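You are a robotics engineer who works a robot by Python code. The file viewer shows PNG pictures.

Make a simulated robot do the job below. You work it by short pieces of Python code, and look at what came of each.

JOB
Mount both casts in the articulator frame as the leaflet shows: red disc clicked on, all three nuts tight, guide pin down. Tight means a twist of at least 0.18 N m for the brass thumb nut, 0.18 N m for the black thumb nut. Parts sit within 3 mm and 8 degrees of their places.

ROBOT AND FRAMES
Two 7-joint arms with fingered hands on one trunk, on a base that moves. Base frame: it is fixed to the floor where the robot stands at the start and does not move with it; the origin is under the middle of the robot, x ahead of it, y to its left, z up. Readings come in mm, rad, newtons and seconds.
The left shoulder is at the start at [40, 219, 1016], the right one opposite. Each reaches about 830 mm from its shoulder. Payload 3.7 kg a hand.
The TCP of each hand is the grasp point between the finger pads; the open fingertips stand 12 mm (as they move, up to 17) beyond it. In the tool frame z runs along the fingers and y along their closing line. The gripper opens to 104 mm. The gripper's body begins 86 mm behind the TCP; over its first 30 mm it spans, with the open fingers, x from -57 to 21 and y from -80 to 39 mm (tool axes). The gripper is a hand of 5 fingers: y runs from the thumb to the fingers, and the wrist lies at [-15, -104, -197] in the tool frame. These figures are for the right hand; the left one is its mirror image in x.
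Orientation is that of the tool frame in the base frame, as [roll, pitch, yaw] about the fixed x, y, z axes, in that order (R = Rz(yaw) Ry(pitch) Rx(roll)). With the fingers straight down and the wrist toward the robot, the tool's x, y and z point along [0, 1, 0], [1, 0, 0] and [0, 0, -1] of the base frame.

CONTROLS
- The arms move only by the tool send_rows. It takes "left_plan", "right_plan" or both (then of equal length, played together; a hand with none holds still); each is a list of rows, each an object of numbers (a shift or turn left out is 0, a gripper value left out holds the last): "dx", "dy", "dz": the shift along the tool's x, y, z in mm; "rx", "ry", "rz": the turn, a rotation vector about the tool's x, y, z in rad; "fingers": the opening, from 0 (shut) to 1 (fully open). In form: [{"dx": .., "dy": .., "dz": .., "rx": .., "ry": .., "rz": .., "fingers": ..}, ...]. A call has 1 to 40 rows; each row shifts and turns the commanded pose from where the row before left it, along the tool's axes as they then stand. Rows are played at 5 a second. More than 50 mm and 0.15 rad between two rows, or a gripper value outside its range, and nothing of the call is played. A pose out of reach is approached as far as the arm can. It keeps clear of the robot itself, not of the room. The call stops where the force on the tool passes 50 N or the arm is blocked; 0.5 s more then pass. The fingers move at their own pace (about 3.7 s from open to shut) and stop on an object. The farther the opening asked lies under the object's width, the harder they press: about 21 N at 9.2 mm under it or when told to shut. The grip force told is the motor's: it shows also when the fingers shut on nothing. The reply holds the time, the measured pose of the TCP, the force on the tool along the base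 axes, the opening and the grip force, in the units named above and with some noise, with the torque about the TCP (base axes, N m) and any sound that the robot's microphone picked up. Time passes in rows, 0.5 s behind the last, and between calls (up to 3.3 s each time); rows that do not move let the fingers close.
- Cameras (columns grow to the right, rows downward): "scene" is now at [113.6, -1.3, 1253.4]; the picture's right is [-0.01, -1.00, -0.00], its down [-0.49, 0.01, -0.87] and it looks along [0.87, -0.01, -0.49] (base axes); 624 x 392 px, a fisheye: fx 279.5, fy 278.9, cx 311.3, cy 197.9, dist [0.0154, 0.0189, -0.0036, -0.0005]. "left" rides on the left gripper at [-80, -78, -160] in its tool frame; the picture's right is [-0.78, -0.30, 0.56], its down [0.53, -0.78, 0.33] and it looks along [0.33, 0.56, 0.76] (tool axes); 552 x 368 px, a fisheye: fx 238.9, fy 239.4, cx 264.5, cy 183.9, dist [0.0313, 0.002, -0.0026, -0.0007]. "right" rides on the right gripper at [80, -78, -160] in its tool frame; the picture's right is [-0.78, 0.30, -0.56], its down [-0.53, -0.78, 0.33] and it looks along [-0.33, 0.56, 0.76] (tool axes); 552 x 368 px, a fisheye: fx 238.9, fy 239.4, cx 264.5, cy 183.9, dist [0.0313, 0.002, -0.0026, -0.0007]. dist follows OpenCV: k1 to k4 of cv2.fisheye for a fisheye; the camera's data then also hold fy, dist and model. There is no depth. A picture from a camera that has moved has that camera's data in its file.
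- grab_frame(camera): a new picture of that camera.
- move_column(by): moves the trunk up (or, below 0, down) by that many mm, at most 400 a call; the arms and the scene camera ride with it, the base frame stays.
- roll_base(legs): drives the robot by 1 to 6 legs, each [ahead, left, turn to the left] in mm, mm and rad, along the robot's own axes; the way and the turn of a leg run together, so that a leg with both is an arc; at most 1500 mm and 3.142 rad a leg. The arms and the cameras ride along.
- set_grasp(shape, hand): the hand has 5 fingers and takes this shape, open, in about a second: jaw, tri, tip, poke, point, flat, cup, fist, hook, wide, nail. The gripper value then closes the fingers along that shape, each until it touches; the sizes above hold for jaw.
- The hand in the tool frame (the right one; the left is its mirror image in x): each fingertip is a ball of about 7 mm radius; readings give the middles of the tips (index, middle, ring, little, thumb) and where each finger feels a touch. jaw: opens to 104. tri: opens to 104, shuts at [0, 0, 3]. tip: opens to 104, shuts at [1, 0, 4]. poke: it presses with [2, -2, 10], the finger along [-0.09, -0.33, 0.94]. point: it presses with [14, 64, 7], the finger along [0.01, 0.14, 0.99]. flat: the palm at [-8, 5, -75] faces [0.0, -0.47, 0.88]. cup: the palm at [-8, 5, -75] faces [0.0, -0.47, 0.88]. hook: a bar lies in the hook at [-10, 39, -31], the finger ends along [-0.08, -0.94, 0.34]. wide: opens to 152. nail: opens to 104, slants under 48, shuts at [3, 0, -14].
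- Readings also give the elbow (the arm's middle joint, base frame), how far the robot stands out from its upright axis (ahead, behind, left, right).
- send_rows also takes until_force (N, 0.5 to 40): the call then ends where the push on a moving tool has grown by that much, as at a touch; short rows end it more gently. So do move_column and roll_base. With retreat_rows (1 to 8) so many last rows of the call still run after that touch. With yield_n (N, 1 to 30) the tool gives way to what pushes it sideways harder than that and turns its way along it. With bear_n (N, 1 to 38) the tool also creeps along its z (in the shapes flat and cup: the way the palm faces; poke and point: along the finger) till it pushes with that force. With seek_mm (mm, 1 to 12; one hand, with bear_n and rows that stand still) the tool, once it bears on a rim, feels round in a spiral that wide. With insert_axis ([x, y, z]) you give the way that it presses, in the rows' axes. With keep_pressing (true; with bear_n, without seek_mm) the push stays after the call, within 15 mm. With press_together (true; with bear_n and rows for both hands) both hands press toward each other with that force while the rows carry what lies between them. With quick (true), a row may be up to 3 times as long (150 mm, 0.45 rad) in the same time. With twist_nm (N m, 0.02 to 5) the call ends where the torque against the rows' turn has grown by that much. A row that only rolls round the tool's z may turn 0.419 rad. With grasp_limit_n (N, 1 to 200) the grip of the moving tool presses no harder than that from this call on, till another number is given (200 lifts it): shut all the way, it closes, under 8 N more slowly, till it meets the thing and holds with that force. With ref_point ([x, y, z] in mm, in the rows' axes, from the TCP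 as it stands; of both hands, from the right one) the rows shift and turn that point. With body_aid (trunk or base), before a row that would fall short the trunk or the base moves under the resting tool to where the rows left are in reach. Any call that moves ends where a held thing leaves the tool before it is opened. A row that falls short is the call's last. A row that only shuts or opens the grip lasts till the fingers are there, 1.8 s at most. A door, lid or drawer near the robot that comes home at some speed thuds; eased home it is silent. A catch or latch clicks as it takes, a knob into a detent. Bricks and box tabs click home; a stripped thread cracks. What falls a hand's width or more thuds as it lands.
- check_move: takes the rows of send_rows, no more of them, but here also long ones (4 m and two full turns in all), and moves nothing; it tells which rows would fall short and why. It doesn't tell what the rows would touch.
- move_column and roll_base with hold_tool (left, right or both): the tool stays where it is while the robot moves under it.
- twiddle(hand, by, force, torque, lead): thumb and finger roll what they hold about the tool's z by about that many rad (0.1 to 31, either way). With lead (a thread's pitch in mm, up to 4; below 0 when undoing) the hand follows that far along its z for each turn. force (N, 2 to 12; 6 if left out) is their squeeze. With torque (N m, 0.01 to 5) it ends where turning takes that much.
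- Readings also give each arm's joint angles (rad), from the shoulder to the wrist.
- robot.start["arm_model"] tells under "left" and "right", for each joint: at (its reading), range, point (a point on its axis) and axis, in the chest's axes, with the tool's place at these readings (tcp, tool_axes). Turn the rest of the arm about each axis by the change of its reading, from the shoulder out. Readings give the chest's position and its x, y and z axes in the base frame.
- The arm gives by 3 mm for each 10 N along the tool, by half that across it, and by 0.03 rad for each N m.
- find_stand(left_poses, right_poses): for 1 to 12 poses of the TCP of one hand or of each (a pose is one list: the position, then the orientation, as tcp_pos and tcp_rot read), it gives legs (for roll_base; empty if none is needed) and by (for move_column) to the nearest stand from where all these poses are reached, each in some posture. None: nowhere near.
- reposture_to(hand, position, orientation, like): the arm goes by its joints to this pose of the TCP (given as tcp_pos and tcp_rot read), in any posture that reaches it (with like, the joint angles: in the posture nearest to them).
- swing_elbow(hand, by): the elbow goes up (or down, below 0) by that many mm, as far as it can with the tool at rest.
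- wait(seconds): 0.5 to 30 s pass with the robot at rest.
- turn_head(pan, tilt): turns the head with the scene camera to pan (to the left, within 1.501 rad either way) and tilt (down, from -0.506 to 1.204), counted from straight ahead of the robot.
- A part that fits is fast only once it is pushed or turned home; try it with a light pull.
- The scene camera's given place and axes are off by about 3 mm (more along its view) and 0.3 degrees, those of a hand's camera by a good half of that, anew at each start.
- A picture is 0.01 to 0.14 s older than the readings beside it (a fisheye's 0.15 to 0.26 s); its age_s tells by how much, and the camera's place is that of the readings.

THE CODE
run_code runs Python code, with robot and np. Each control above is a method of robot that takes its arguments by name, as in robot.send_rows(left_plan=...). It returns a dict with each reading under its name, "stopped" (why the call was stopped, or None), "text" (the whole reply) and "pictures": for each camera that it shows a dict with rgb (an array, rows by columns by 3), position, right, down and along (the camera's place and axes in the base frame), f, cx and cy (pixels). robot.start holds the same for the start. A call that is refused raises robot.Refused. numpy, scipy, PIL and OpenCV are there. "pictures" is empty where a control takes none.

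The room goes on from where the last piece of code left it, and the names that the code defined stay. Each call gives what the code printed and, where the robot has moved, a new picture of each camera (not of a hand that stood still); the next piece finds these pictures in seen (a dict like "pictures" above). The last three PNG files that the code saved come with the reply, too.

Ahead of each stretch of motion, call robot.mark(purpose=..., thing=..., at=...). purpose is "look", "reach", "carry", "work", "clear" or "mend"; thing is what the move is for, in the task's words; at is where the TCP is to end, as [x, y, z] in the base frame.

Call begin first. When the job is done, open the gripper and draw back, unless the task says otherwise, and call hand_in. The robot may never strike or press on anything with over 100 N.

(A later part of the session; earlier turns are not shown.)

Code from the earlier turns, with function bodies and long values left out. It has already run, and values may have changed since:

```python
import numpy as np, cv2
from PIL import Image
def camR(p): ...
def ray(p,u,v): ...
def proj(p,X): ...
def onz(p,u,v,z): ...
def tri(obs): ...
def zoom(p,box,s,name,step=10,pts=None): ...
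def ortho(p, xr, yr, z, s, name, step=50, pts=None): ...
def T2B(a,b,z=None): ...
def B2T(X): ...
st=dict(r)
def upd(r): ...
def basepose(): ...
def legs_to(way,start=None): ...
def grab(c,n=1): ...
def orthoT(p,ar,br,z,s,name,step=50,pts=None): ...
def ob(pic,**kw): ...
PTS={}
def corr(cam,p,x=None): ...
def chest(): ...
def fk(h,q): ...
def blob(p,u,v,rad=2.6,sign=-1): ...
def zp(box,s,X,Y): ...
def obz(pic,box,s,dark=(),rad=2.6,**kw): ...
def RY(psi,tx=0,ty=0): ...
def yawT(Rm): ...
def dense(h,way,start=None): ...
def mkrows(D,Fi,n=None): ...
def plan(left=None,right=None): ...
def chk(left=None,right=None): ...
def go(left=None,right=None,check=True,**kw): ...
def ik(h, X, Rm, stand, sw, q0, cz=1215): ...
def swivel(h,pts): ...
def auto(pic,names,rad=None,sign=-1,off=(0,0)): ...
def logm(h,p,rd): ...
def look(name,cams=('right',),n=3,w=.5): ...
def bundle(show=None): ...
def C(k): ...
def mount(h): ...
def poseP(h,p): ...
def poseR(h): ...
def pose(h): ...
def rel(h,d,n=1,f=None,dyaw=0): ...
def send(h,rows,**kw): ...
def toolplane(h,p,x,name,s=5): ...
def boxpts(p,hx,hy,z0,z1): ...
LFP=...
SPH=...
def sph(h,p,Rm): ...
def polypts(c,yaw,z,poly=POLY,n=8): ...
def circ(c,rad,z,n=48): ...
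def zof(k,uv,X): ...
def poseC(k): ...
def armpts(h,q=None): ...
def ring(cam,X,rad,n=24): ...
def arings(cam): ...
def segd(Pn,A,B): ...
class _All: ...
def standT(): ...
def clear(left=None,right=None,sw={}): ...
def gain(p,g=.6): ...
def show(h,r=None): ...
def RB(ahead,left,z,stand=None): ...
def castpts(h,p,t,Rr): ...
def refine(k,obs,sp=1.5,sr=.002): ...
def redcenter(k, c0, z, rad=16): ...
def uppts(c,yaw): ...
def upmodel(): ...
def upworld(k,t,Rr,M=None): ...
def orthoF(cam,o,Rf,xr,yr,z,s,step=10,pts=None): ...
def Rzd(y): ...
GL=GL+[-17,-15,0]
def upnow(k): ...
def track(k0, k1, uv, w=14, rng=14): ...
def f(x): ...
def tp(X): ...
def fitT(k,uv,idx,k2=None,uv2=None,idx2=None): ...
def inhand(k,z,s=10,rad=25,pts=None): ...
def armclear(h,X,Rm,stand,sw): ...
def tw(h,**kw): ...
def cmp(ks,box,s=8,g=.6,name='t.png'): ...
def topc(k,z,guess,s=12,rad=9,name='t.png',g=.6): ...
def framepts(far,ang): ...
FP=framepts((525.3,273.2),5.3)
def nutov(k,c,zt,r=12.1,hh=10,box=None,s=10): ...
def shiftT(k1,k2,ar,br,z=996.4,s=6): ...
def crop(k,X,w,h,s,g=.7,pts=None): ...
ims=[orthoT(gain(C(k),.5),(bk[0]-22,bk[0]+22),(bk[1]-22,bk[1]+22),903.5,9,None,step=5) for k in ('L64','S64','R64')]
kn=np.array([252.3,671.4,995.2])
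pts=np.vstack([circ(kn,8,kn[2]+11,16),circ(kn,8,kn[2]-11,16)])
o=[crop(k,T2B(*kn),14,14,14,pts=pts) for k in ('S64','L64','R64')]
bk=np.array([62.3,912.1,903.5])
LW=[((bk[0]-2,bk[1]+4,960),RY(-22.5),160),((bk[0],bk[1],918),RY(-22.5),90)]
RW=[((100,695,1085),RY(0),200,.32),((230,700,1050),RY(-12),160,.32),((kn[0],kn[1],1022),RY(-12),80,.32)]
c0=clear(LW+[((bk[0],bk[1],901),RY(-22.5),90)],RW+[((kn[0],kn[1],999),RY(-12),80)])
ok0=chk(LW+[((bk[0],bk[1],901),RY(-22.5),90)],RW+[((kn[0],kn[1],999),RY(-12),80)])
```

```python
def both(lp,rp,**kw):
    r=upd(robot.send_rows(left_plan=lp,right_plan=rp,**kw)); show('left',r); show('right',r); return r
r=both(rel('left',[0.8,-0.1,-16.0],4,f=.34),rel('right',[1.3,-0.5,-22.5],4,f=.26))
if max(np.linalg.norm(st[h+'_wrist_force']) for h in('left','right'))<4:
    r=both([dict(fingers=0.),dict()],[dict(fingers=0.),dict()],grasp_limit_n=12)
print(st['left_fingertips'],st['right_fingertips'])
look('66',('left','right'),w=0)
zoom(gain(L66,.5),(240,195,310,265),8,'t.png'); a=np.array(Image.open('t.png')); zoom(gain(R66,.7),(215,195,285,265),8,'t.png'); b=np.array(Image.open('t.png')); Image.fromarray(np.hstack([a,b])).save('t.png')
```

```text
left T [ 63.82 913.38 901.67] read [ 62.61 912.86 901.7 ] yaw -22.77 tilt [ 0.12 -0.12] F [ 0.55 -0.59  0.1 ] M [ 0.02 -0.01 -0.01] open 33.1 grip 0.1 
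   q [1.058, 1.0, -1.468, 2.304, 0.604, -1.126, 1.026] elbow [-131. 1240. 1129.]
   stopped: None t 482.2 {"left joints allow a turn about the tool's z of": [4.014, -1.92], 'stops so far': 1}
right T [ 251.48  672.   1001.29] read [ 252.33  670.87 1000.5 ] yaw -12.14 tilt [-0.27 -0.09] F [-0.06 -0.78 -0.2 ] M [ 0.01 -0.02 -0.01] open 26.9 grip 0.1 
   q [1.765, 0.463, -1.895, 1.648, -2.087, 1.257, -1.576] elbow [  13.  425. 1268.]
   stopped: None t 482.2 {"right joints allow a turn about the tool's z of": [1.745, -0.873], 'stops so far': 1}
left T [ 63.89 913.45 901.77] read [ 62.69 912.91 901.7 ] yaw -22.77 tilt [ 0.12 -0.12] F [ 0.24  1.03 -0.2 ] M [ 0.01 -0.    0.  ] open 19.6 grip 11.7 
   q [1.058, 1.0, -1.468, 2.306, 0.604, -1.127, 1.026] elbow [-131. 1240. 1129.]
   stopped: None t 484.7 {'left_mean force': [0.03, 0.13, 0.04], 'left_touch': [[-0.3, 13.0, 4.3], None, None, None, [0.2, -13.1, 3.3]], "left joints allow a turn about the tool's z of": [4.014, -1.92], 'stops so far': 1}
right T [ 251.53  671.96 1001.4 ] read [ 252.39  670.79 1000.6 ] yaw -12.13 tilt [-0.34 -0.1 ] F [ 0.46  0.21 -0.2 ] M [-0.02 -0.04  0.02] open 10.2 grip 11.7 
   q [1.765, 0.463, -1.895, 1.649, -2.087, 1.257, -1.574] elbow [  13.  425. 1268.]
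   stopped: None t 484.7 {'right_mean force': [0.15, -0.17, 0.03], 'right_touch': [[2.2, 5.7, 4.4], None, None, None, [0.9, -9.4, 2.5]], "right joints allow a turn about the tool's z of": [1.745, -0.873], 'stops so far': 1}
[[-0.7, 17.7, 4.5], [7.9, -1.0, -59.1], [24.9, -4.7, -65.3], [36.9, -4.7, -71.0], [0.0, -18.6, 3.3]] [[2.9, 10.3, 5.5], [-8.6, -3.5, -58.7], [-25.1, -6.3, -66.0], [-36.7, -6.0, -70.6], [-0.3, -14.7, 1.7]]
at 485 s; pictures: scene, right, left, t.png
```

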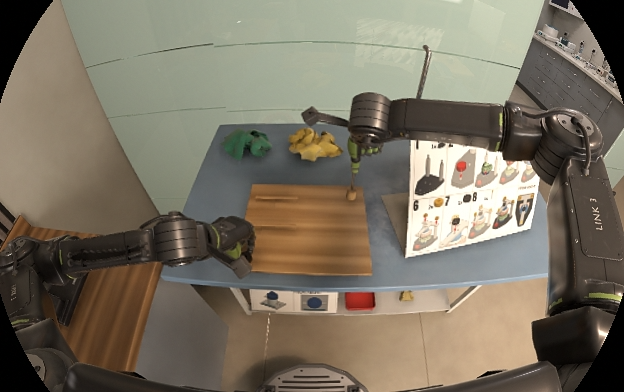

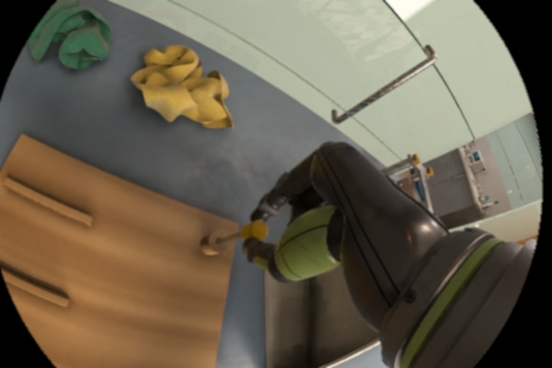

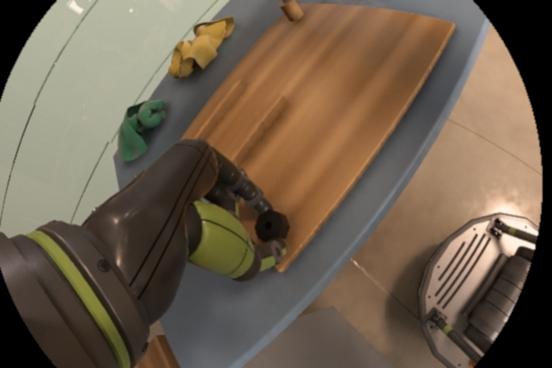

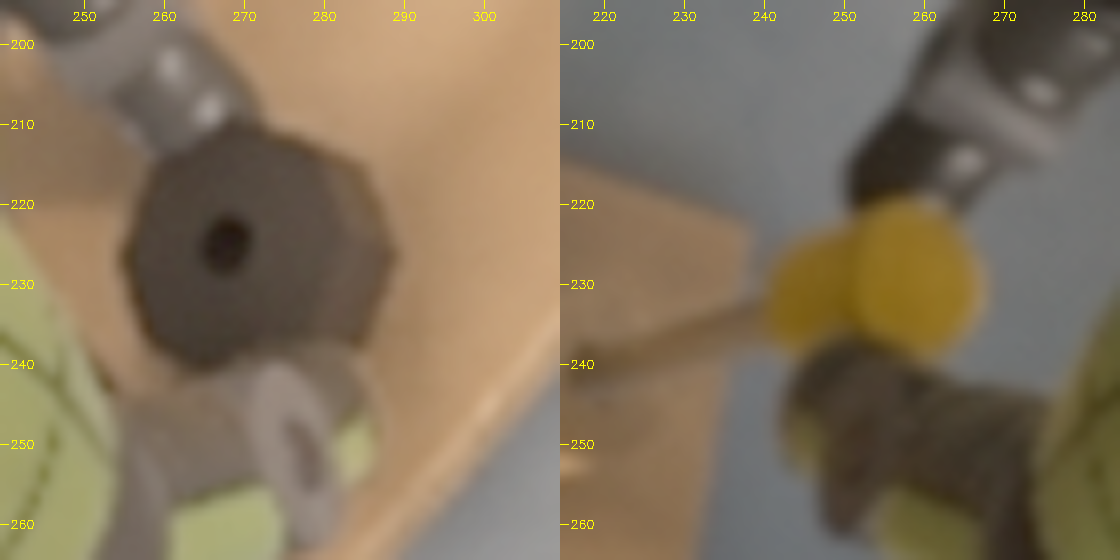

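```python
robot.mark(purpose="carry",thing="black thumb nut and guide pin to the articulator frame",at=[float(x) for x in T2B(FP['mid'][0],FP['mid'][1],1014)])
r=both(rel('left',[0,0,16],2)+rel('left',[0,0,32],2),rel('right',[0,0,16],2)+rel('right',[0,0,32],2))
look('67',('left','right','scene'),w=0)
o=[crop(k,T2B(253,671.5,975),36,36,6) for k in ('S67','L67','R67')]
Image.fromarray(np.hstack([x[0] for x in o])).save('t.png')
```

```text
left T [ 62.41 914.15 947.63] read [ 63.02 913.65 949.5 ] yaw -22.81 tilt [ 0.11 -0.16] F [-0.27  0.55 -0.7 ] M [-0.01  0.01  0.01] open 19.6 grip 12.2 
   q [1.154, 1.018, -1.396, 2.367, 0.759, -1.213, 1.0] elbow [-126. 1245. 1144.]
   stopped: None t 486.1 {'left_touch': [[-1.1, 13.3, 4.2], None, None, None, [0.1, -12.5, 2.9]], "left joints allow a turn about the tool's z of": [4.014, -1.745], 'stops so far': 1}
right T [ 252.97  672.26 1047.53] read [ 253.43  671.91 1047.3 ] yaw -12.13 tilt [-0.14 -0.1 ] F [ 0.89  0.64 -0.4 ] M [ 0.06 -0.01  0.02] open 8.7 grip 11.7 
   q [1.84, 0.469, -1.847, 1.639, -1.998, 1.309, -1.646] elbow [   6.  423. 1288.]
   stopped: None t 486.1 {'right_touch': [[3.4, 6.2, 5.4], None, None, None, [1.4, -8.5, 3.2]], "right joints allow a turn about the tool's z of": [1.745, -0.873], 'stops so far': 1}
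at 486 s; pictures: scene, right, left, t.png
```

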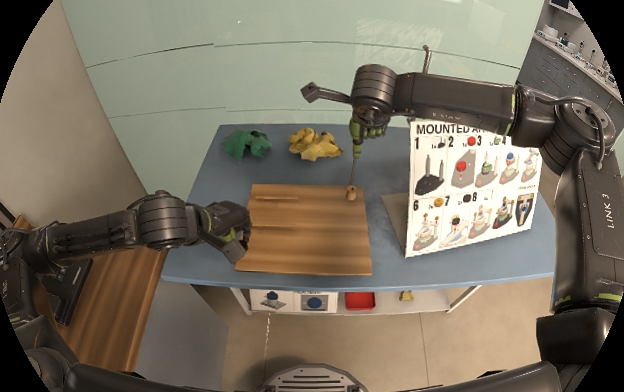

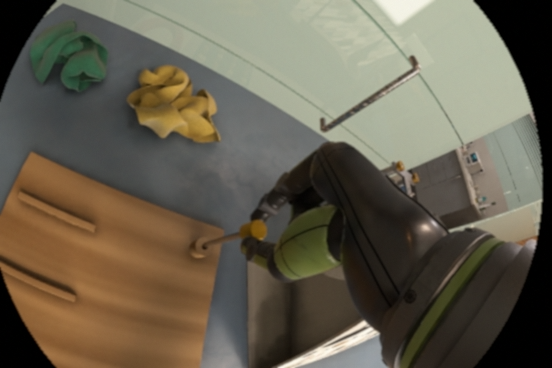

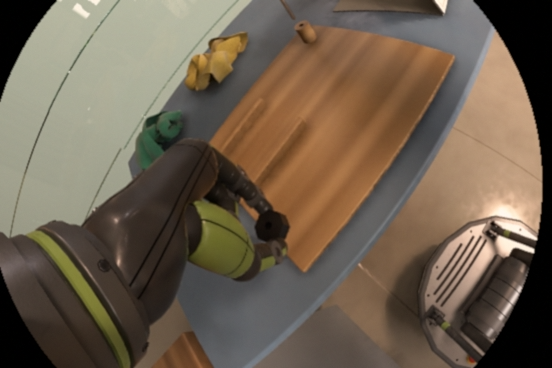

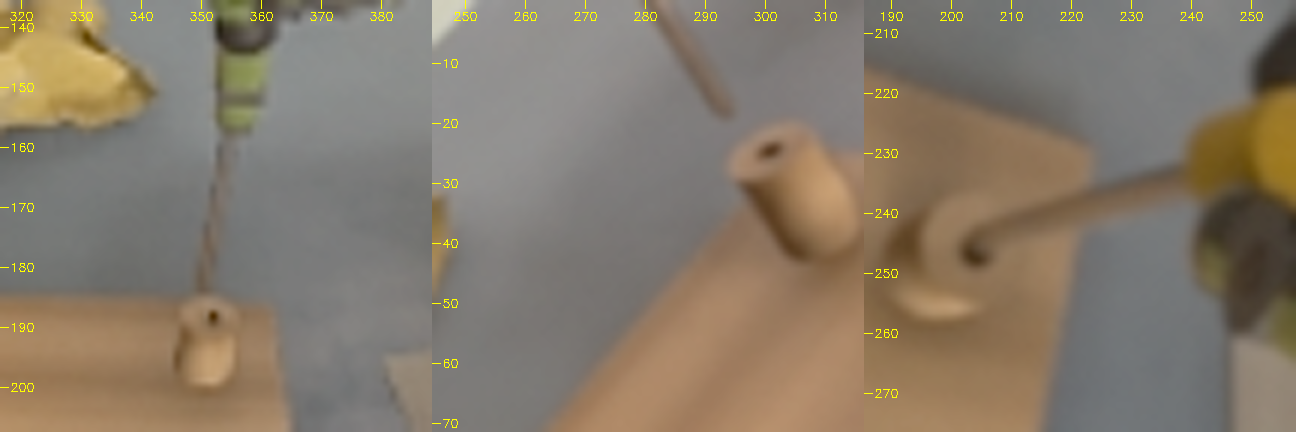

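```python
print(st['right_fingertips'])
hd=standT()[2]
LW=[(RB(365,200,1090),RY(hd-28),120)]
RW=[((230,700,1085),RY(-10),120),((100,690,1115),RY(2),180),(RB(365,-190,1120),RY(hd+10),180)]
c=clear(LW,RW); ok=chk(LW,RW)
if c>25 and ok:
    r=go(LW,RW); print(st['right_fingertips'])
    look('68',('left','right','scene'))
    cmp(('R67','R68'),(190,205,280,265),6,.7,'a.png')
    p=pose('right')[0]
    o=[crop(k,p-[0,0,50],45,50,6) for k in ('S68','L68')]
    Image.fromarray(np.hstack([x[0] for x in o])).save('t.png')
```

```text
[[2.9, 10.3, 5.5], [-7.7, -3.0, -58.4], [-25.2, -3.8, -66.0], [-36.7, -6.0, -70.6], [2.1, -14.3, 3.0]]
clearance {'left-leaf': (313, 0.0), 'left-glass': (686, 0.05), 'right-leaf': (41, 0.0), 'right-glass': (396, 0.0), 'hh': (144, 0.59)} swivel {'left': 84, 'right': 106}
12 rows: ['every row is in reach']
left T [  33.95  966.46 1092.2 ] read [  34.18  966.3  1092.5 ] yaw -26.21 tilt [-0.1   0.19] F [ 0.2 -0.1 -0.5] M [0.   0.   0.03] open 19.6 grip 12.0 
   q [1.484, 1.257, -1.141, 2.436, 1.395, -1.323, 0.724] elbow [-180. 1279. 1213.]
   stopped: None t 489.0 {'left_touch': [[-1.3, 12.5, 4.8], None, None, None, [-0.4, -13.4, 3.0]], "left joints allow a turn about the tool's z of": [3.84, -2.094], 'stops so far': 1}
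right T [  44.94  576.65 1119.07] read [  44.51  576.7  1120.5 ] yaw 11.70 tilt [-0.08 -0.19] F [ 0.41 -0.57  0.8 ] M [0. 0. 0.] open 10.1 grip 12.2 
   q [2.114, 1.159, -1.703, 2.452, -1.74, 1.358, -1.988] elbow [-146.  266. 1292.]
   stopped: None t 489.0 {'right_touch': [[1.1, 7.5, 4.1], None, None, None, [2.6, -9.0, 3.1]], "right joints allow a turn about the tool's z of": [5.411, -0.698], 'stops so far': 1}
[[1.3, 10.2, 3.6], [-7.7, -3.0, -58.4], [-25.2, -3.8, -66.0], [-36.7, -6.0, -70.6], [2.9, -13.7, 4.2]]
at 489 s; pictures: scene, right, left, a.png, t.png
```

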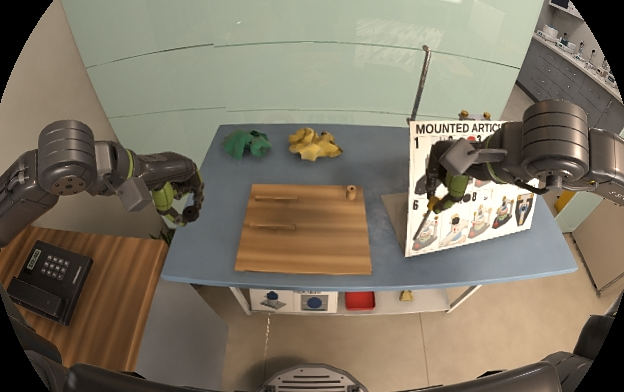

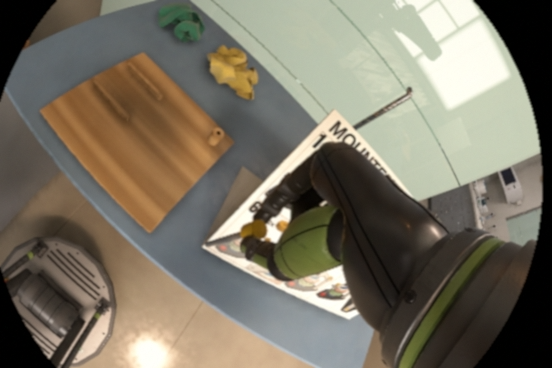

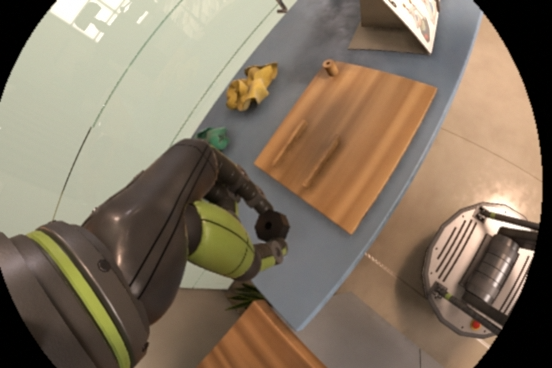

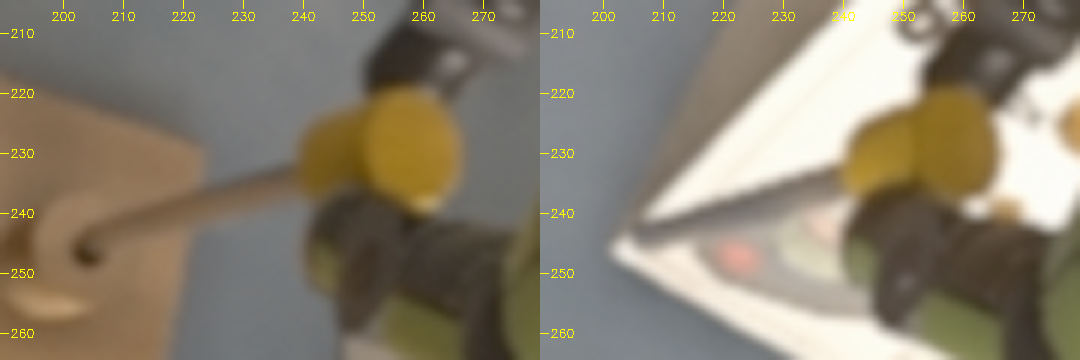

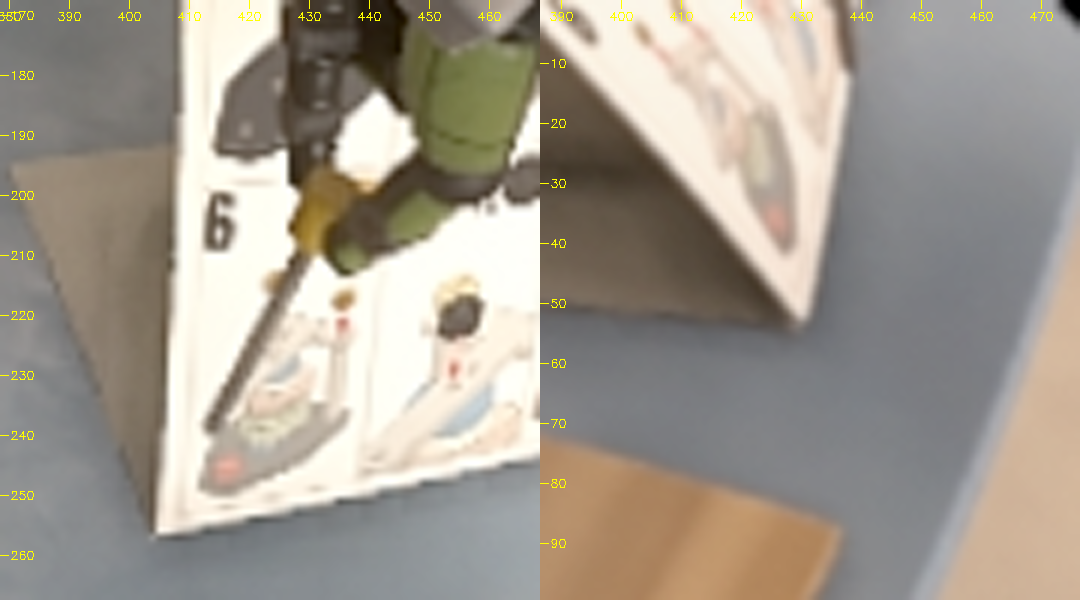

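```python
print(SPH)
def clearS(stand,h,pT,yaw,sw):
    Rm=RY(yaw); q,c,pts=ik(h,np.array(pT,float),Rm,stand,sw,np.array(st[h+'_joint angles']),st['chest position'][2])
    X=np.vstack([sph(h,T2B(*pT),Rm)]+[pts[1]+(pts[2]-pts[1])*t for t in np.linspace(0,.9,12)]); rad=np.r_[SPH[:,3],55,45,42,[31]*9]
    dl=(np.linalg.norm(X[:,None]-LFP,axis=2)-rad[:,None]).min(1); dg=(np.linalg.norm(X[:,None]-GL,axis=2)-rad[:,None]).min(1)
    print(stand,h,np.round(pT),yaw,'leaf',dl.min().round(),dl.argmin(),'glass',dg.min().round(),dg.argmin(),'c',np.round(c,3),'q',q.round(2))
for stand in [(215,-340,70),(235,-340,80)]:
    for y in (90,100,110,118): clearS(stand,'right',(398,213,1013),y,95)
    for y in (85,55): clearS(stand,'left',(468,219,1010),y,80)
print([j['range'] for j in robot.start['arm_model']['right']['joints']] if 'joints' in robot.start['arm_model']['right'] else robot.start['arm_model']['right'].keys())
```

```text
[[   0.   35.    0.   15.]
 [   0.  -35.    0.   12.]
 [  -5.   52.  -25.   20.]
 [   0.  -45.  -40.   18.]
 [   0.   20.  -75.   25.]
 [ -35.   20.  -70.   28.]
 [   0.  -35.  -80.   22.]
 [ -20.  -25. -110.   36.]
 [ -15.  -65. -145.   36.]
 [ -15. -104. -197.   47.]
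 [  84.  -84. -168.   20.]
 [  45.  -85. -170.   10.]]
(215, -340, 70) right [ 398  213 1013] 90 leaf 38.0 10 glass 54.0 12 c 0.0 q [ 1.62  0.29 -1.66  1.45 -2.03  1.08 -2.19]
(215, -340, 70) right [ 398  213 1013] 100 leaf 55.0 10 glass 54.0 12 c 0.0 q [ 1.62  0.32 -1.66  1.43 -1.92  0.98 -2.42]
(215, -340, 70) right [ 398  213 1013] 110 leaf 72.0 10 glass 54.0 12 c 0.0 q [ 1.62  0.34 -1.66  1.39 -1.78  0.91 -2.69]
(215, -340, 70) right [ 398  213 1013] 118 leaf 86.0 10 glass 54.0 12 c 0.0 q [ 1.62  0.34 -1.66  1.35 -1.64  0.87 -2.93]
(215, -340, 70) left [ 468  219 1010] 85 leaf 64.0 18 glass 114.0 10 c 0.0 q [ 1.47 -0.02 -1.43  1.1   0.78 -1.52  1.36]
(215, -340, 70) left [ 468  219 1010] 55 leaf 42.0 20 glass 164.0 2 c 0.0 q [ 1.46  0.14 -1.42  1.23  0.94 -1.23  0.88]
(235, -340, 80) right [ 398  213 1013] 90 leaf 38.0 10 glass 9.0 12 c 0.0 q [ 1.63  0.5  -1.67  1.64 -2.09  1.16 -2.04]
(235, -340, 80) right [ 398  213 1013] 100 leaf 55.0 10 glass 10.0 12 c 0.0 q [ 1.63  0.53 -1.67  1.63 -2.01  1.04 -2.25]
(235, -340, 80) right [ 398  213 1013] 110 leaf 72.0 10 glass 12.0 12 c 0.0 q [ 1.63  0.56 -1.67  1.59 -1.89  0.95 -2.5 ]
(235, -340, 80) right [ 398  213 1013] 118 leaf 86.0 10 glass 13.0 12 c 0.0 q [ 1.63  0.57 -1.67  1.56 -1.76  0.89 -2.73]
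(235, -340, 80) left [ 468  219 1010] 85 leaf 81.0 19 glass 114.0 10 c 0.0 q [ 1.48 -0.21 -1.44  0.95  0.8  -1.43  1.26]
(235, -340, 80) left [ 468  219 1010] 55 leaf 52.0 20 glass 164.0 2 c 0.0 q [ 1.47 -0.06 -1.43  1.07  0.99 -1.16  0.76]
dict_keys(['at', 'range', 'point', 'axis', 'slides', 'tcp', 'tool_axes'])
at 489 s; pictures: none, as the robot has not moved
```

```python
legs=legs_to([(-325,-30,0),(0,-355,58),(213,-340,69.5)]); print(legs)
r=upd(robot.roll_base(legs=legs)); print(r['stopped'],standT()); show('left',r); show('right'); print(st['right_fingertips'])
look('69',('left','right','scene'))
cmp(('R68','R69'),(190,205,280,265),6,.7,'a.png')
orthoT(gain(C('R69'),.9),(375,565),(150,300),996.4,4,'b.png',step=20,pts=list(FP.values()))
```

```text
[[-10.038009773490263, -788.3573322748409, -0.028337213709981324], [132.2636703407247, -461.2582343416559, 1.0122909661567112], [107.84151041168482, -184.7094550478226, 0.20071286397934784]]
None (np.float64(201.68167138275376), np.float64(-355.91710190472577), np.float64(67.97211542489151))
left T [ 157.42   52.41 1092.13] read [ 156.68   53.26 1092.  ] yaw 40.07 tilt [-0.03  0.2 ] F [ 0.01 -0.36  0.2 ] M [-0.01  0.01  0.01] open 18.4 grip 12.2 
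   q [1.484, 1.257, -1.141, 2.436, 1.395, -1.323, 0.724] elbow [-216.  -17. 1217.]
   stopped: None t 498.5 {'left_touch': [[0.1, 12.9, 3.5], None, None, None, [0.2, -13.9, 3.0]], 'stops so far': 1}
right T [ 518.54  -93.98 1120.44] read [ 517.93  -93.84 1118.2 ] yaw 77.93 tilt [-0.02  0.2 ] F [ 0.48 -0.15  0.6 ] M [-0.03 -0.04  0.  ] open 10.2 grip 12.0 
   q [2.112, 1.164, -1.702, 2.454, -1.737, 1.356, -1.986] elbow [ 729. -397. 1287.]
[[1.3, 10.2, 3.6], [-7.7, -3.0, -58.4], [-25.2, -3.8, -66.0], [-36.7, -6.0, -70.6], [0.8, -13.7, 1.7]]
at 499 s; pictures: scene, right, left, a.png, b.png
```

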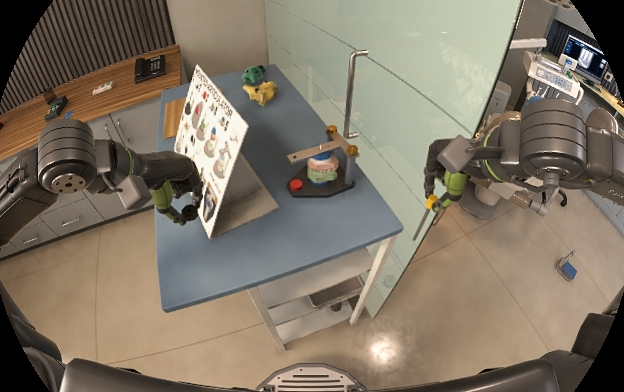

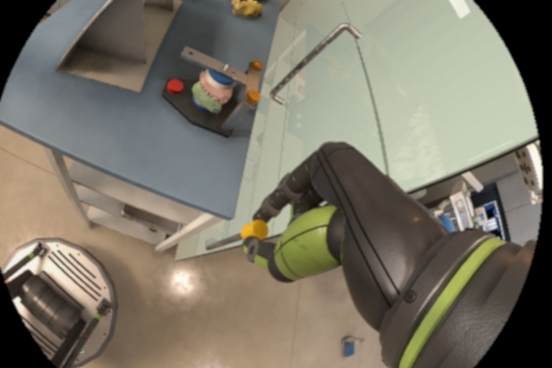

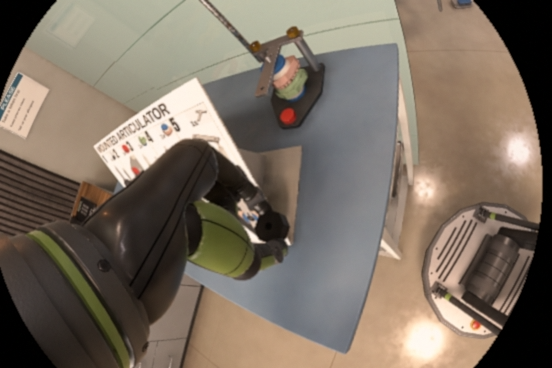

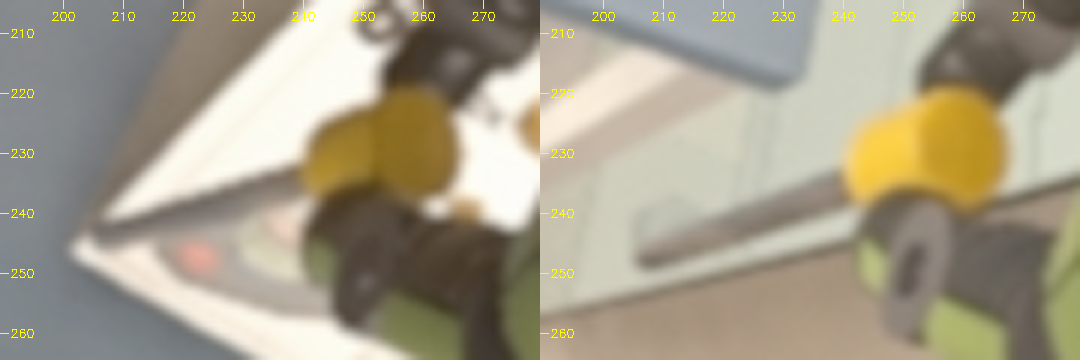

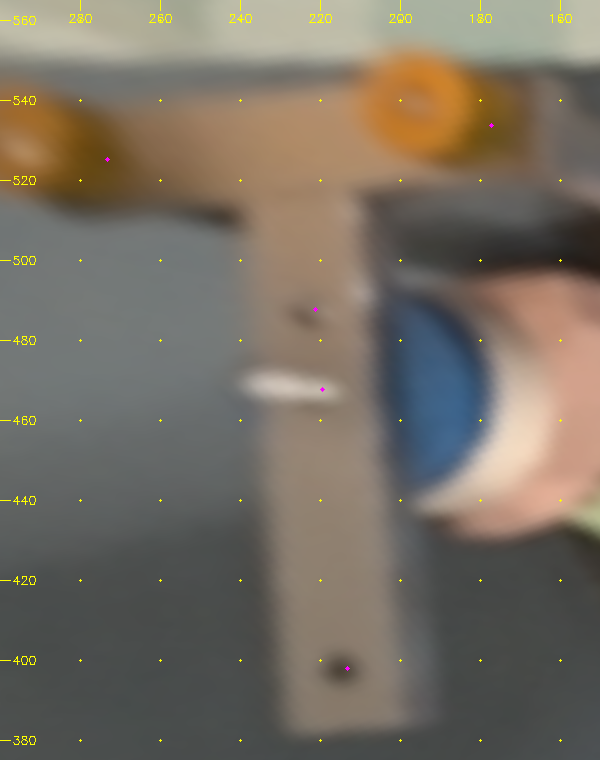

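```python
m=np.array([467.5,220.0])
LW=[((255,35,1095),RY(48),130),((355,50,1080),RY(60),150),((450,175,1055),RY(76),170),((m[0],m[1],1036),RY(78),80)]
c=clear(LW+[((m[0],m[1],1009),RY(78),80),((m[0],m[1],1009),RY(45),80)]); ok=chk(LW+[((m[0],m[1],1009),RY(78),80),((m[0],m[1],1009),RY(45),80)])
if c>25 and ok:
    robot.mark(purpose="carry",thing="black thumb nut to the centre stud",at=[float(x) for x in T2B(m[0],m[1],1013)])
    r=go(LW)
    look('70',('left','right','scene'))
    p0,Rm=poseC('L70'); nc=B2T(p0+Rm@np.array([-.5,0,-1.8])); print(B2T(p0),nc)
    a=topc('L70',996.4,m,g=.9); b=topc('L70',nc[2],nc,g=.5)
    Image.fromarray(np.hstack([a[:432,:432],b[:432,:432]])).save('a.png')
    pts=np.vstack([[T2B(m[0],m[1],z) for z in np.arange(996.4,1041,7)],circ(nc,12.5,nc[2],8)])
    im,_=crop('R70',T2B(m[0],m[1],1015),30,28,14,pts=pts)
```

```text
clearance {'left-leaf': (36, 1.0), 'left-glass': (126, 0.72), 'right-leaf': (304, 1.0), 'right-glass': (106, 0.0), 'hh': (71, 0.46)} swivel {'left': 80, 'right': 92}
24 rows: ['every row is in reach']
left T [ 467.75  219.49 1035.87] read [ 467.33  219.22 1037.  ] yaw 77.89 tilt [-0.2   0.21] F [ 0.01 -0.36  0.2 ] M [ 0.01  0.01 -0.01] open 18.4 grip 12.0 
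   q [1.534, 0.028, -1.436, 1.058, 0.866, -1.433, 1.215] elbow [ 144.   51. 1208.]
   stopped: None t 503.6 {'left_touch': [[-0.2, 12.5, 4.2], None, None, None, [0.3, -12.9, 2.5]], "left joints allow a turn about the tool's z of": [1.571, -0.698], 'stops so far': 1}
[ 467.74  219.48 1035.76] [ 468.24  219.36 1037.56]
at 504 s; pictures: scene, left, a.png, t.png
```

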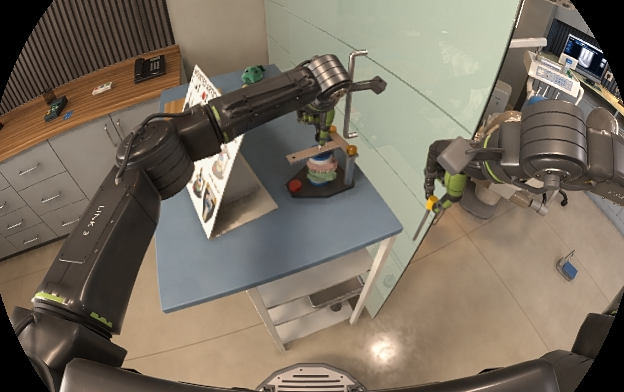

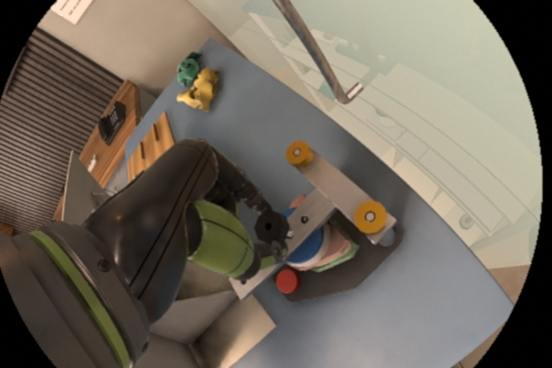

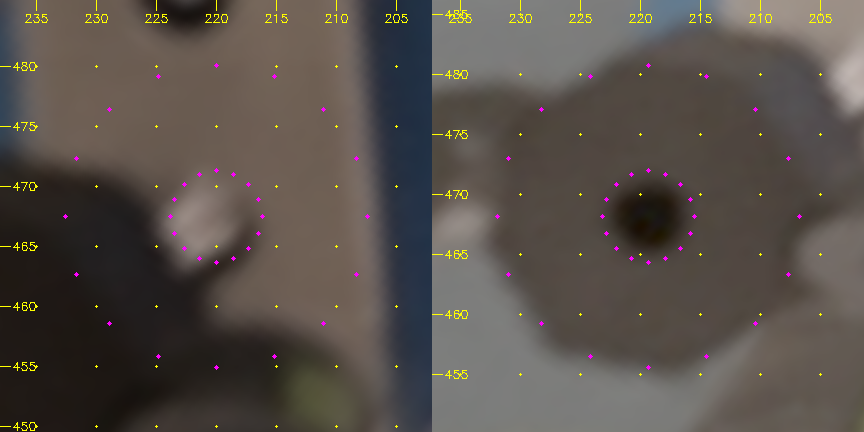

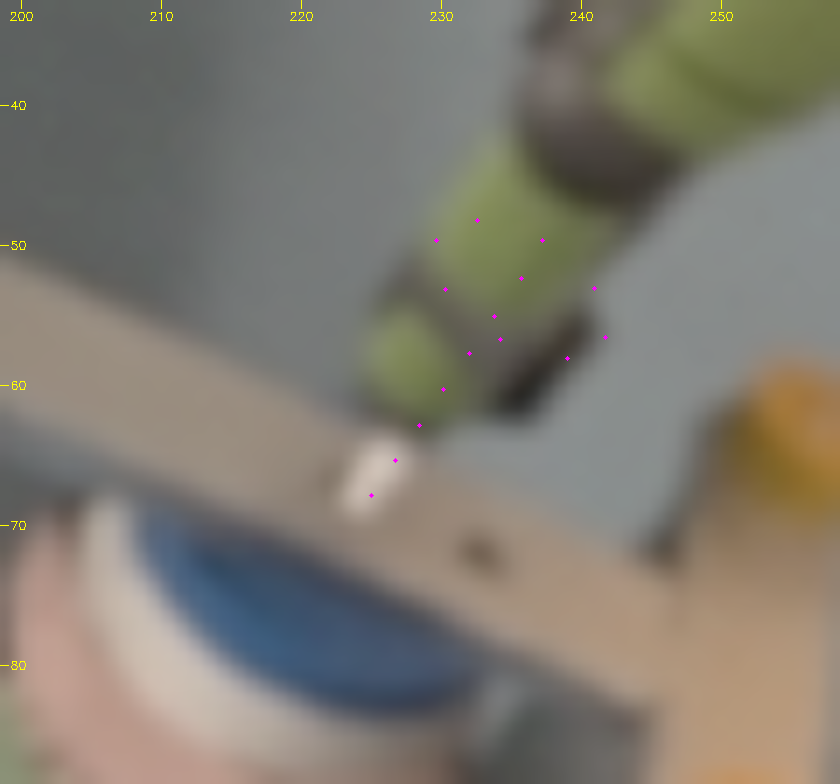

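```python
rows=rel('left',[-0.7,1.5,-6],2)+rel('left',[0,0,-18],12)
r=send('left',rows,until_force=3); print(st['left_fingertips'])
look('71',('left','right'))
print(B2T(poseC('L71')[0]))
ims=[orthoT(gain(C(k),.7),(435,505),(195,265),996.4,8,None,step=5) for k in ('L70','L71')]
Image.fromarray(np.hstack(ims)).save('a.png')
cmp(('R70','R71'),(180,40,260,120),7,.7,'b.png')
```

```text
left T [ 467.88  220.4  1013.44] read [ 467.3   219.44 1014.1 ] yaw 77.97 tilt [-0.21  0.18] F [-0.    0.86  0.5 ] M [-0.01 -0.01 -0.02] open 18.4 grip 11.9 
   q [1.496, 0.03, -1.45, 1.056, 0.838, -1.403, 1.229] elbow [ 147.   51. 1193.]
   stopped: None t 507.2 {'left_touch': [[-0.1, 13.3, 3.6], None, None, None, [-0.7, -13.1, 3.0]], "left joints allow a turn about the tool's z of": [1.571, -0.698], 'stops so far': 1}
[[-0.1, 17.4, 4.7], [7.9, -1.0, -59.1], [25.3, -3.9, -66.4], [36.9, -4.7, -71.0], [-1.1, -18.0, 3.7]]
[ 467.9   220.39 1013.42]
at 508 s; pictures: scene, left, a.png, b.png
```

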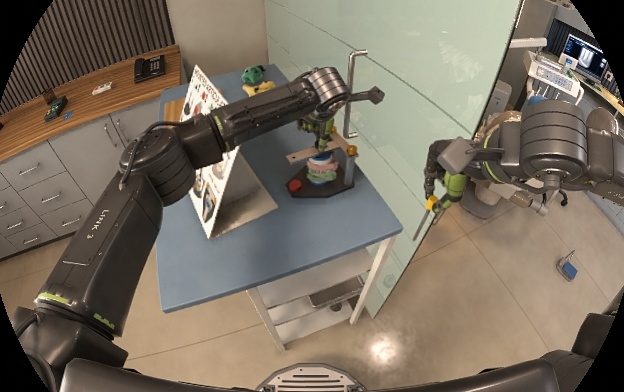

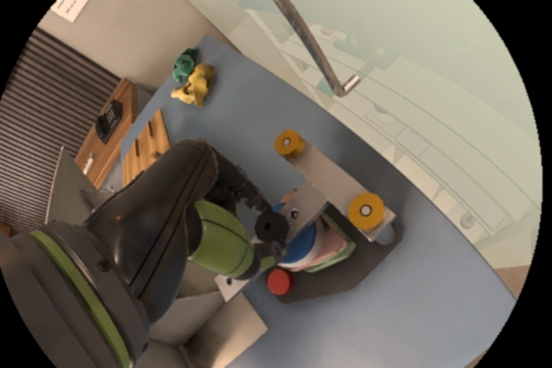

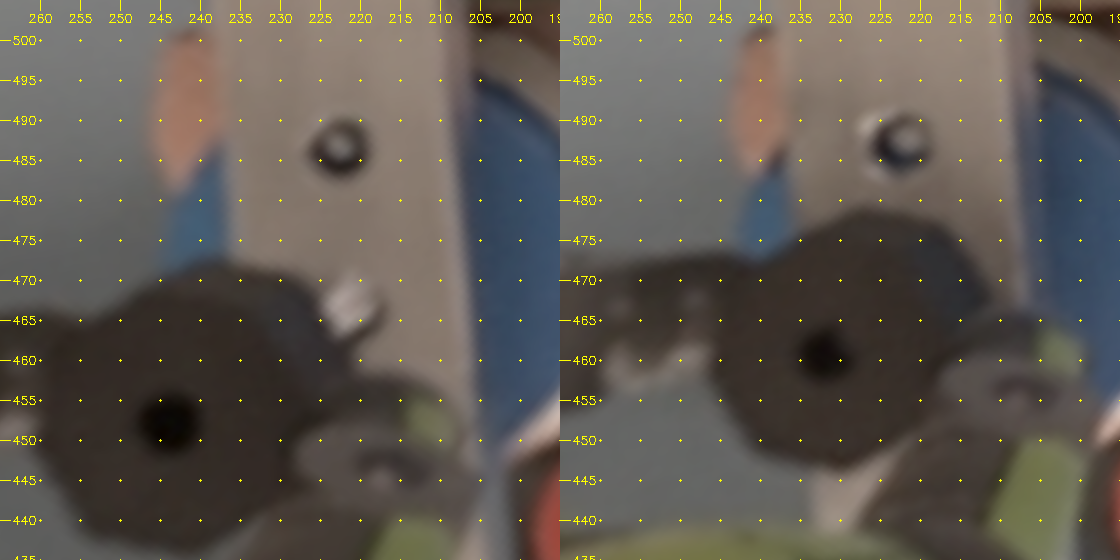

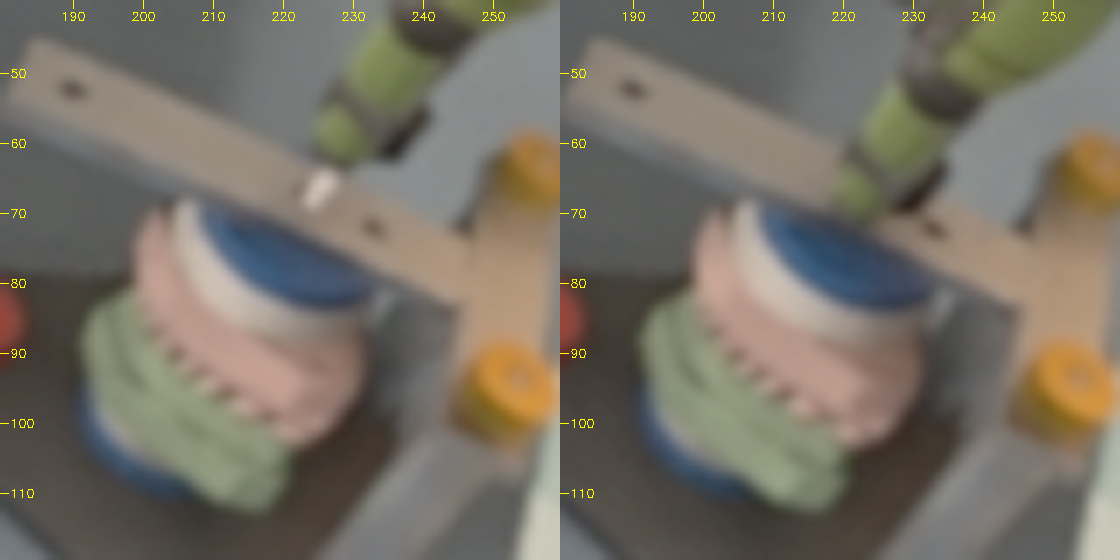

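```python
r=send('left',rel('left',[0,0,-5],7),until_force=2.5); print(st['left_fingertips'])
look('72',('left','right'))
print(B2T(poseC('L72')[0]),st['left_mean force'])
ims=[orthoT(gain(C(k),.55),(435,505),(195,265),996.4,8,None,step=5) for k in ('L71','L72')]
Image.fromarray(np.hstack(ims)).save('a.png'); print(B2T(C('L72')['position']))
```

```text
left T [ 468.06  220.52 1013.12] read [ 467.46  219.55 1013.7 ] yaw 77.97 tilt [-0.17  0.21] F [-0.09  1.16  1.5 ] M [ 0.01 -0.01 -0.04] open 19.2 grip 12.3 
   q [1.494, 0.026, -1.449, 1.049, 0.836, -1.401, 1.225] elbow [ 142.   52. 1196.]
   stopped: stopped in row 4 (left hand): the force on the tool changed by as much as was asked; the commanded pose now lies on the row's line, as far along as the tool got t 509.0 {'left_touch': [[-0.4, 13.1, 4.1], None, None, None, [0.3, -12.8, 3.3]], "left joints allow a turn about the tool's z of": [1.571, -0.698], 'stops so far': 1}
[[-0.1, 17.4, 4.7], [7.9, -1.0, -59.1], [25.3, -3.9, -66.4], [36.9, -4.7, -71.0], [-1.1, -18.0, 3.7]]
[ 468.09  220.49 1013.07] [-1.2, 0.05, 1.13]
[ 530.07  126.82 1172.01]
at 509 s; pictures: scene, a.png
```

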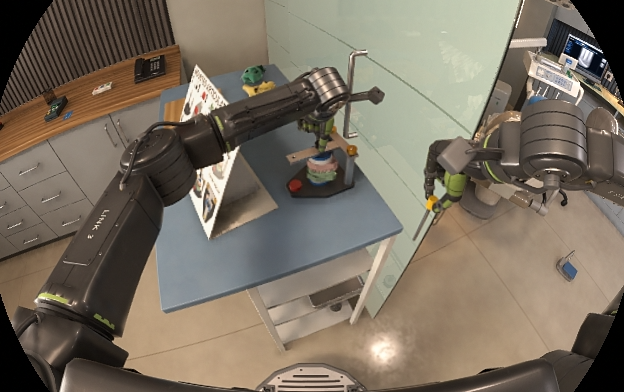

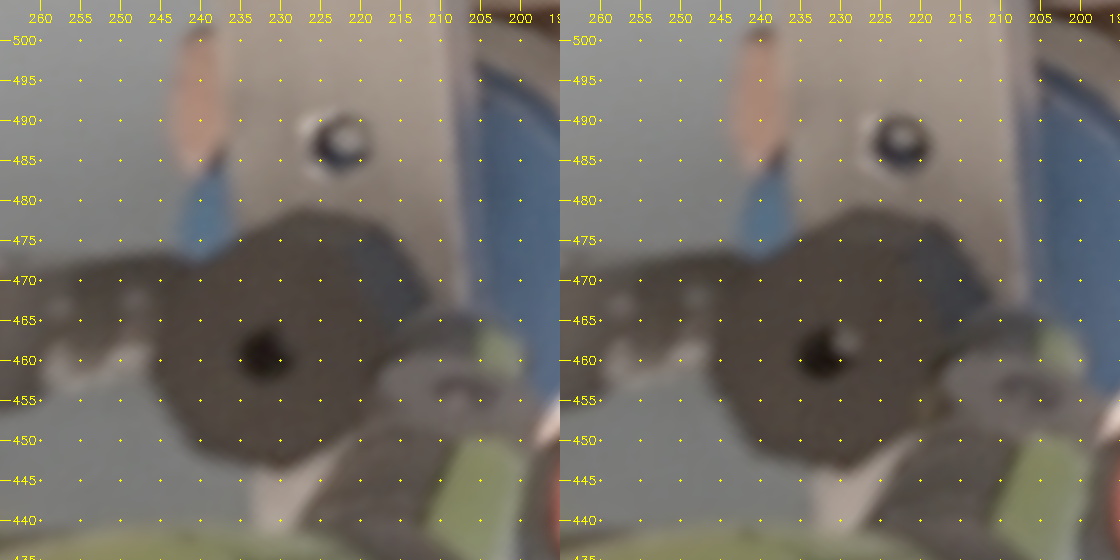

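```python
p=B2T(pose('left')[0])
robot.mark(purpose="work",thing="black thumb nut",at=[float(x) for x in T2B(p[0],p[1],1009.5)])
r=tw('left',by=16,force=6,torque=0.07,lead=1.0)
look('73',('left','right','scene'),w=0)
ims=[orthoT(gain(C(k),.55),(435,505),(195,265),996.4,8,None,step=5) for k in ('L72','L73')]
Image.fromarray(np.hstack(ims)).save('a.png'); print(B2T(C('L73')['position']))
cmp(('R72','R73'),(180,40,260,120),7,.7,'b.png')
cmp(('R69','R73'),(190,205,280,265),5,.7,'c.png')
```

```text
left T [ 467.51  220.68 1009.89] read [ 467.68  219.59 1011.3 ] yaw 77.97 tilt [-0.14  0.22] F [-0.3  -0.09 -1.4 ] M [-0.01  0.02  0.02] open 24.9 grip 0.1 
   q [1.491, 0.028, -1.45, 1.052, 0.833, -1.4, 1.23] elbow [ 145.   51. 1193.]
   stopped: the twist at the wrist rose to the torque asked for t 555.2 {'stops so far': 1, 'fingers rolled': 14.539, 'strokes': 23}
['time: 555.2', 'left_wrist_force: [-0.3, 0.1, -1.4]', 'left_torque: [0.0, 0.02, 0.02]', 'left_opening: 24.9', 'left_grasp_force: 0.1', 'left_shape: tip', 'left_fingertips: [[-6.9, 19.9, 3.8], [7.5, -3.5, -52.1], [24.2, -5.2, -59.5], [36.6, -7.8, -66.4], [8.0, -21.0, 3.3]]', 'stops so far: 1', 'fingers rolled: 14.539', 'strokes: 23', 'stopped: the twist at the wrist rose to the torque asked for']
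[ 529.56  127.19 1168.91]
at 555 s; pictures: scene, left, a.png, b.png, c.png
```

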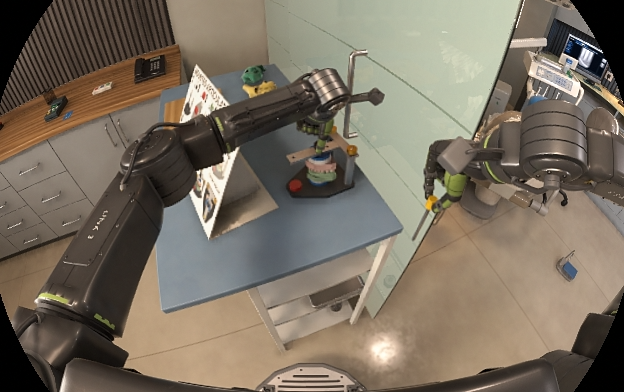

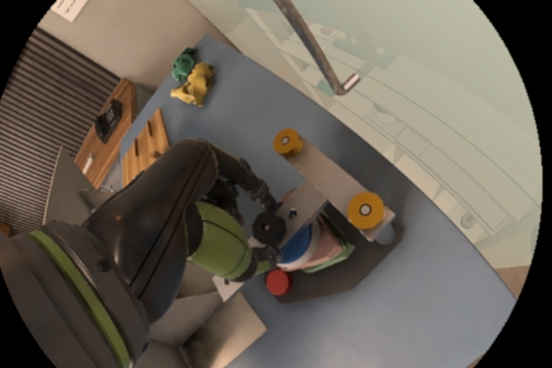

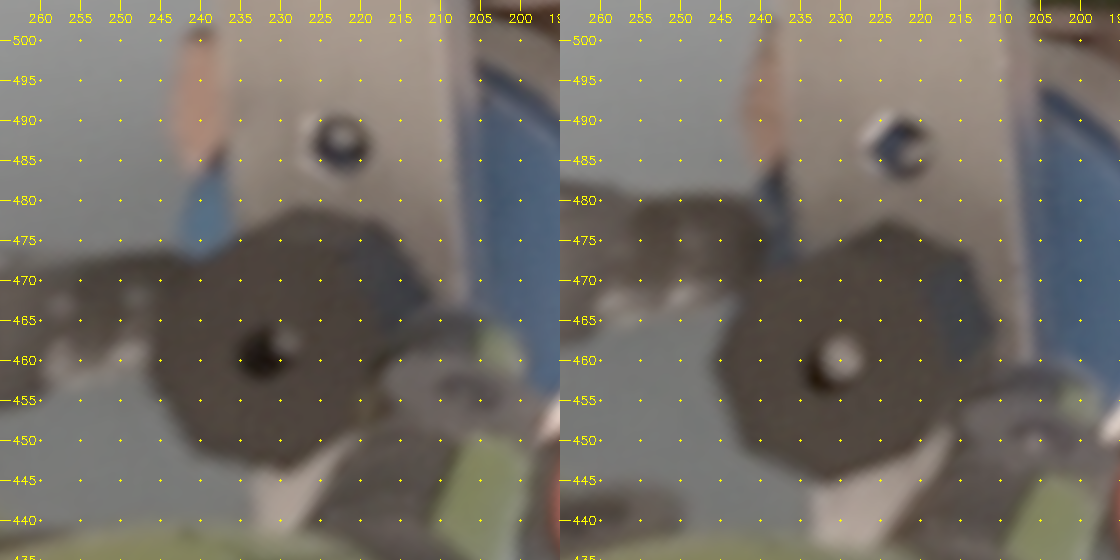

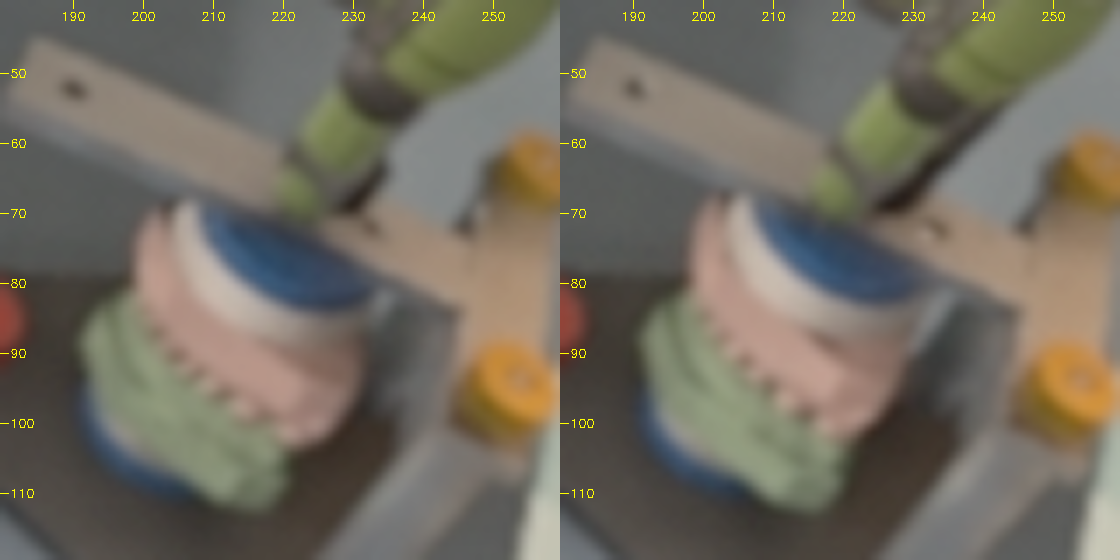

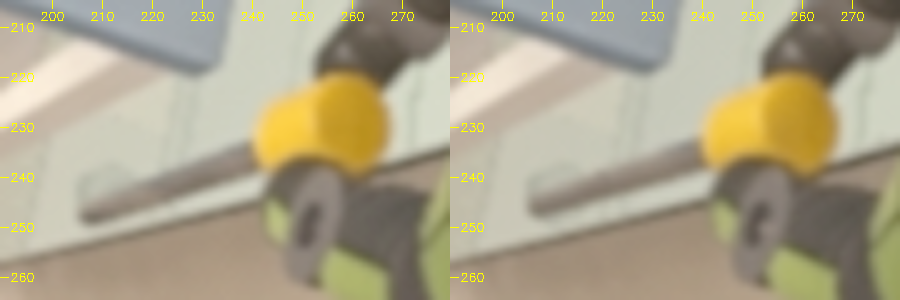

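```python
look('74',('left','right','scene'),n=6,w=0)
ims=[orthoT(gain(C(k),.7),(410,545),(160,260),987.5,5.5,None,step=10) for k in ('L72','L74')]
Image.fromarray(np.hstack(ims)).save('a.png')
ims=[orthoT(gain(C(k),.7),(410,545),(160,260),987.5,5.5,None,step=10) for k in ('R72','R74')]
Image.fromarray(np.hstack(ims)).save('b.png')
cmp(('S70','S74'),(280,115,370,205),6,.7,'c.png')
print({k:B2T(PTS[k]).round(1) for k in ('upS','upC','upP','uBL','uBR')})
```

```text
{'upS': array([136.9, 769.7, 958.2]), 'upC': array([137.3, 769.8, 934.9]), 'upP': array([118.5, 761.1, 944.7]), 'uBL': array([ 94.5, 789.4, 918.9]), 'uBR': array([124.8, 722.9, 918.6])}
at 555 s; pictures: a.png, b.png, c.png
```

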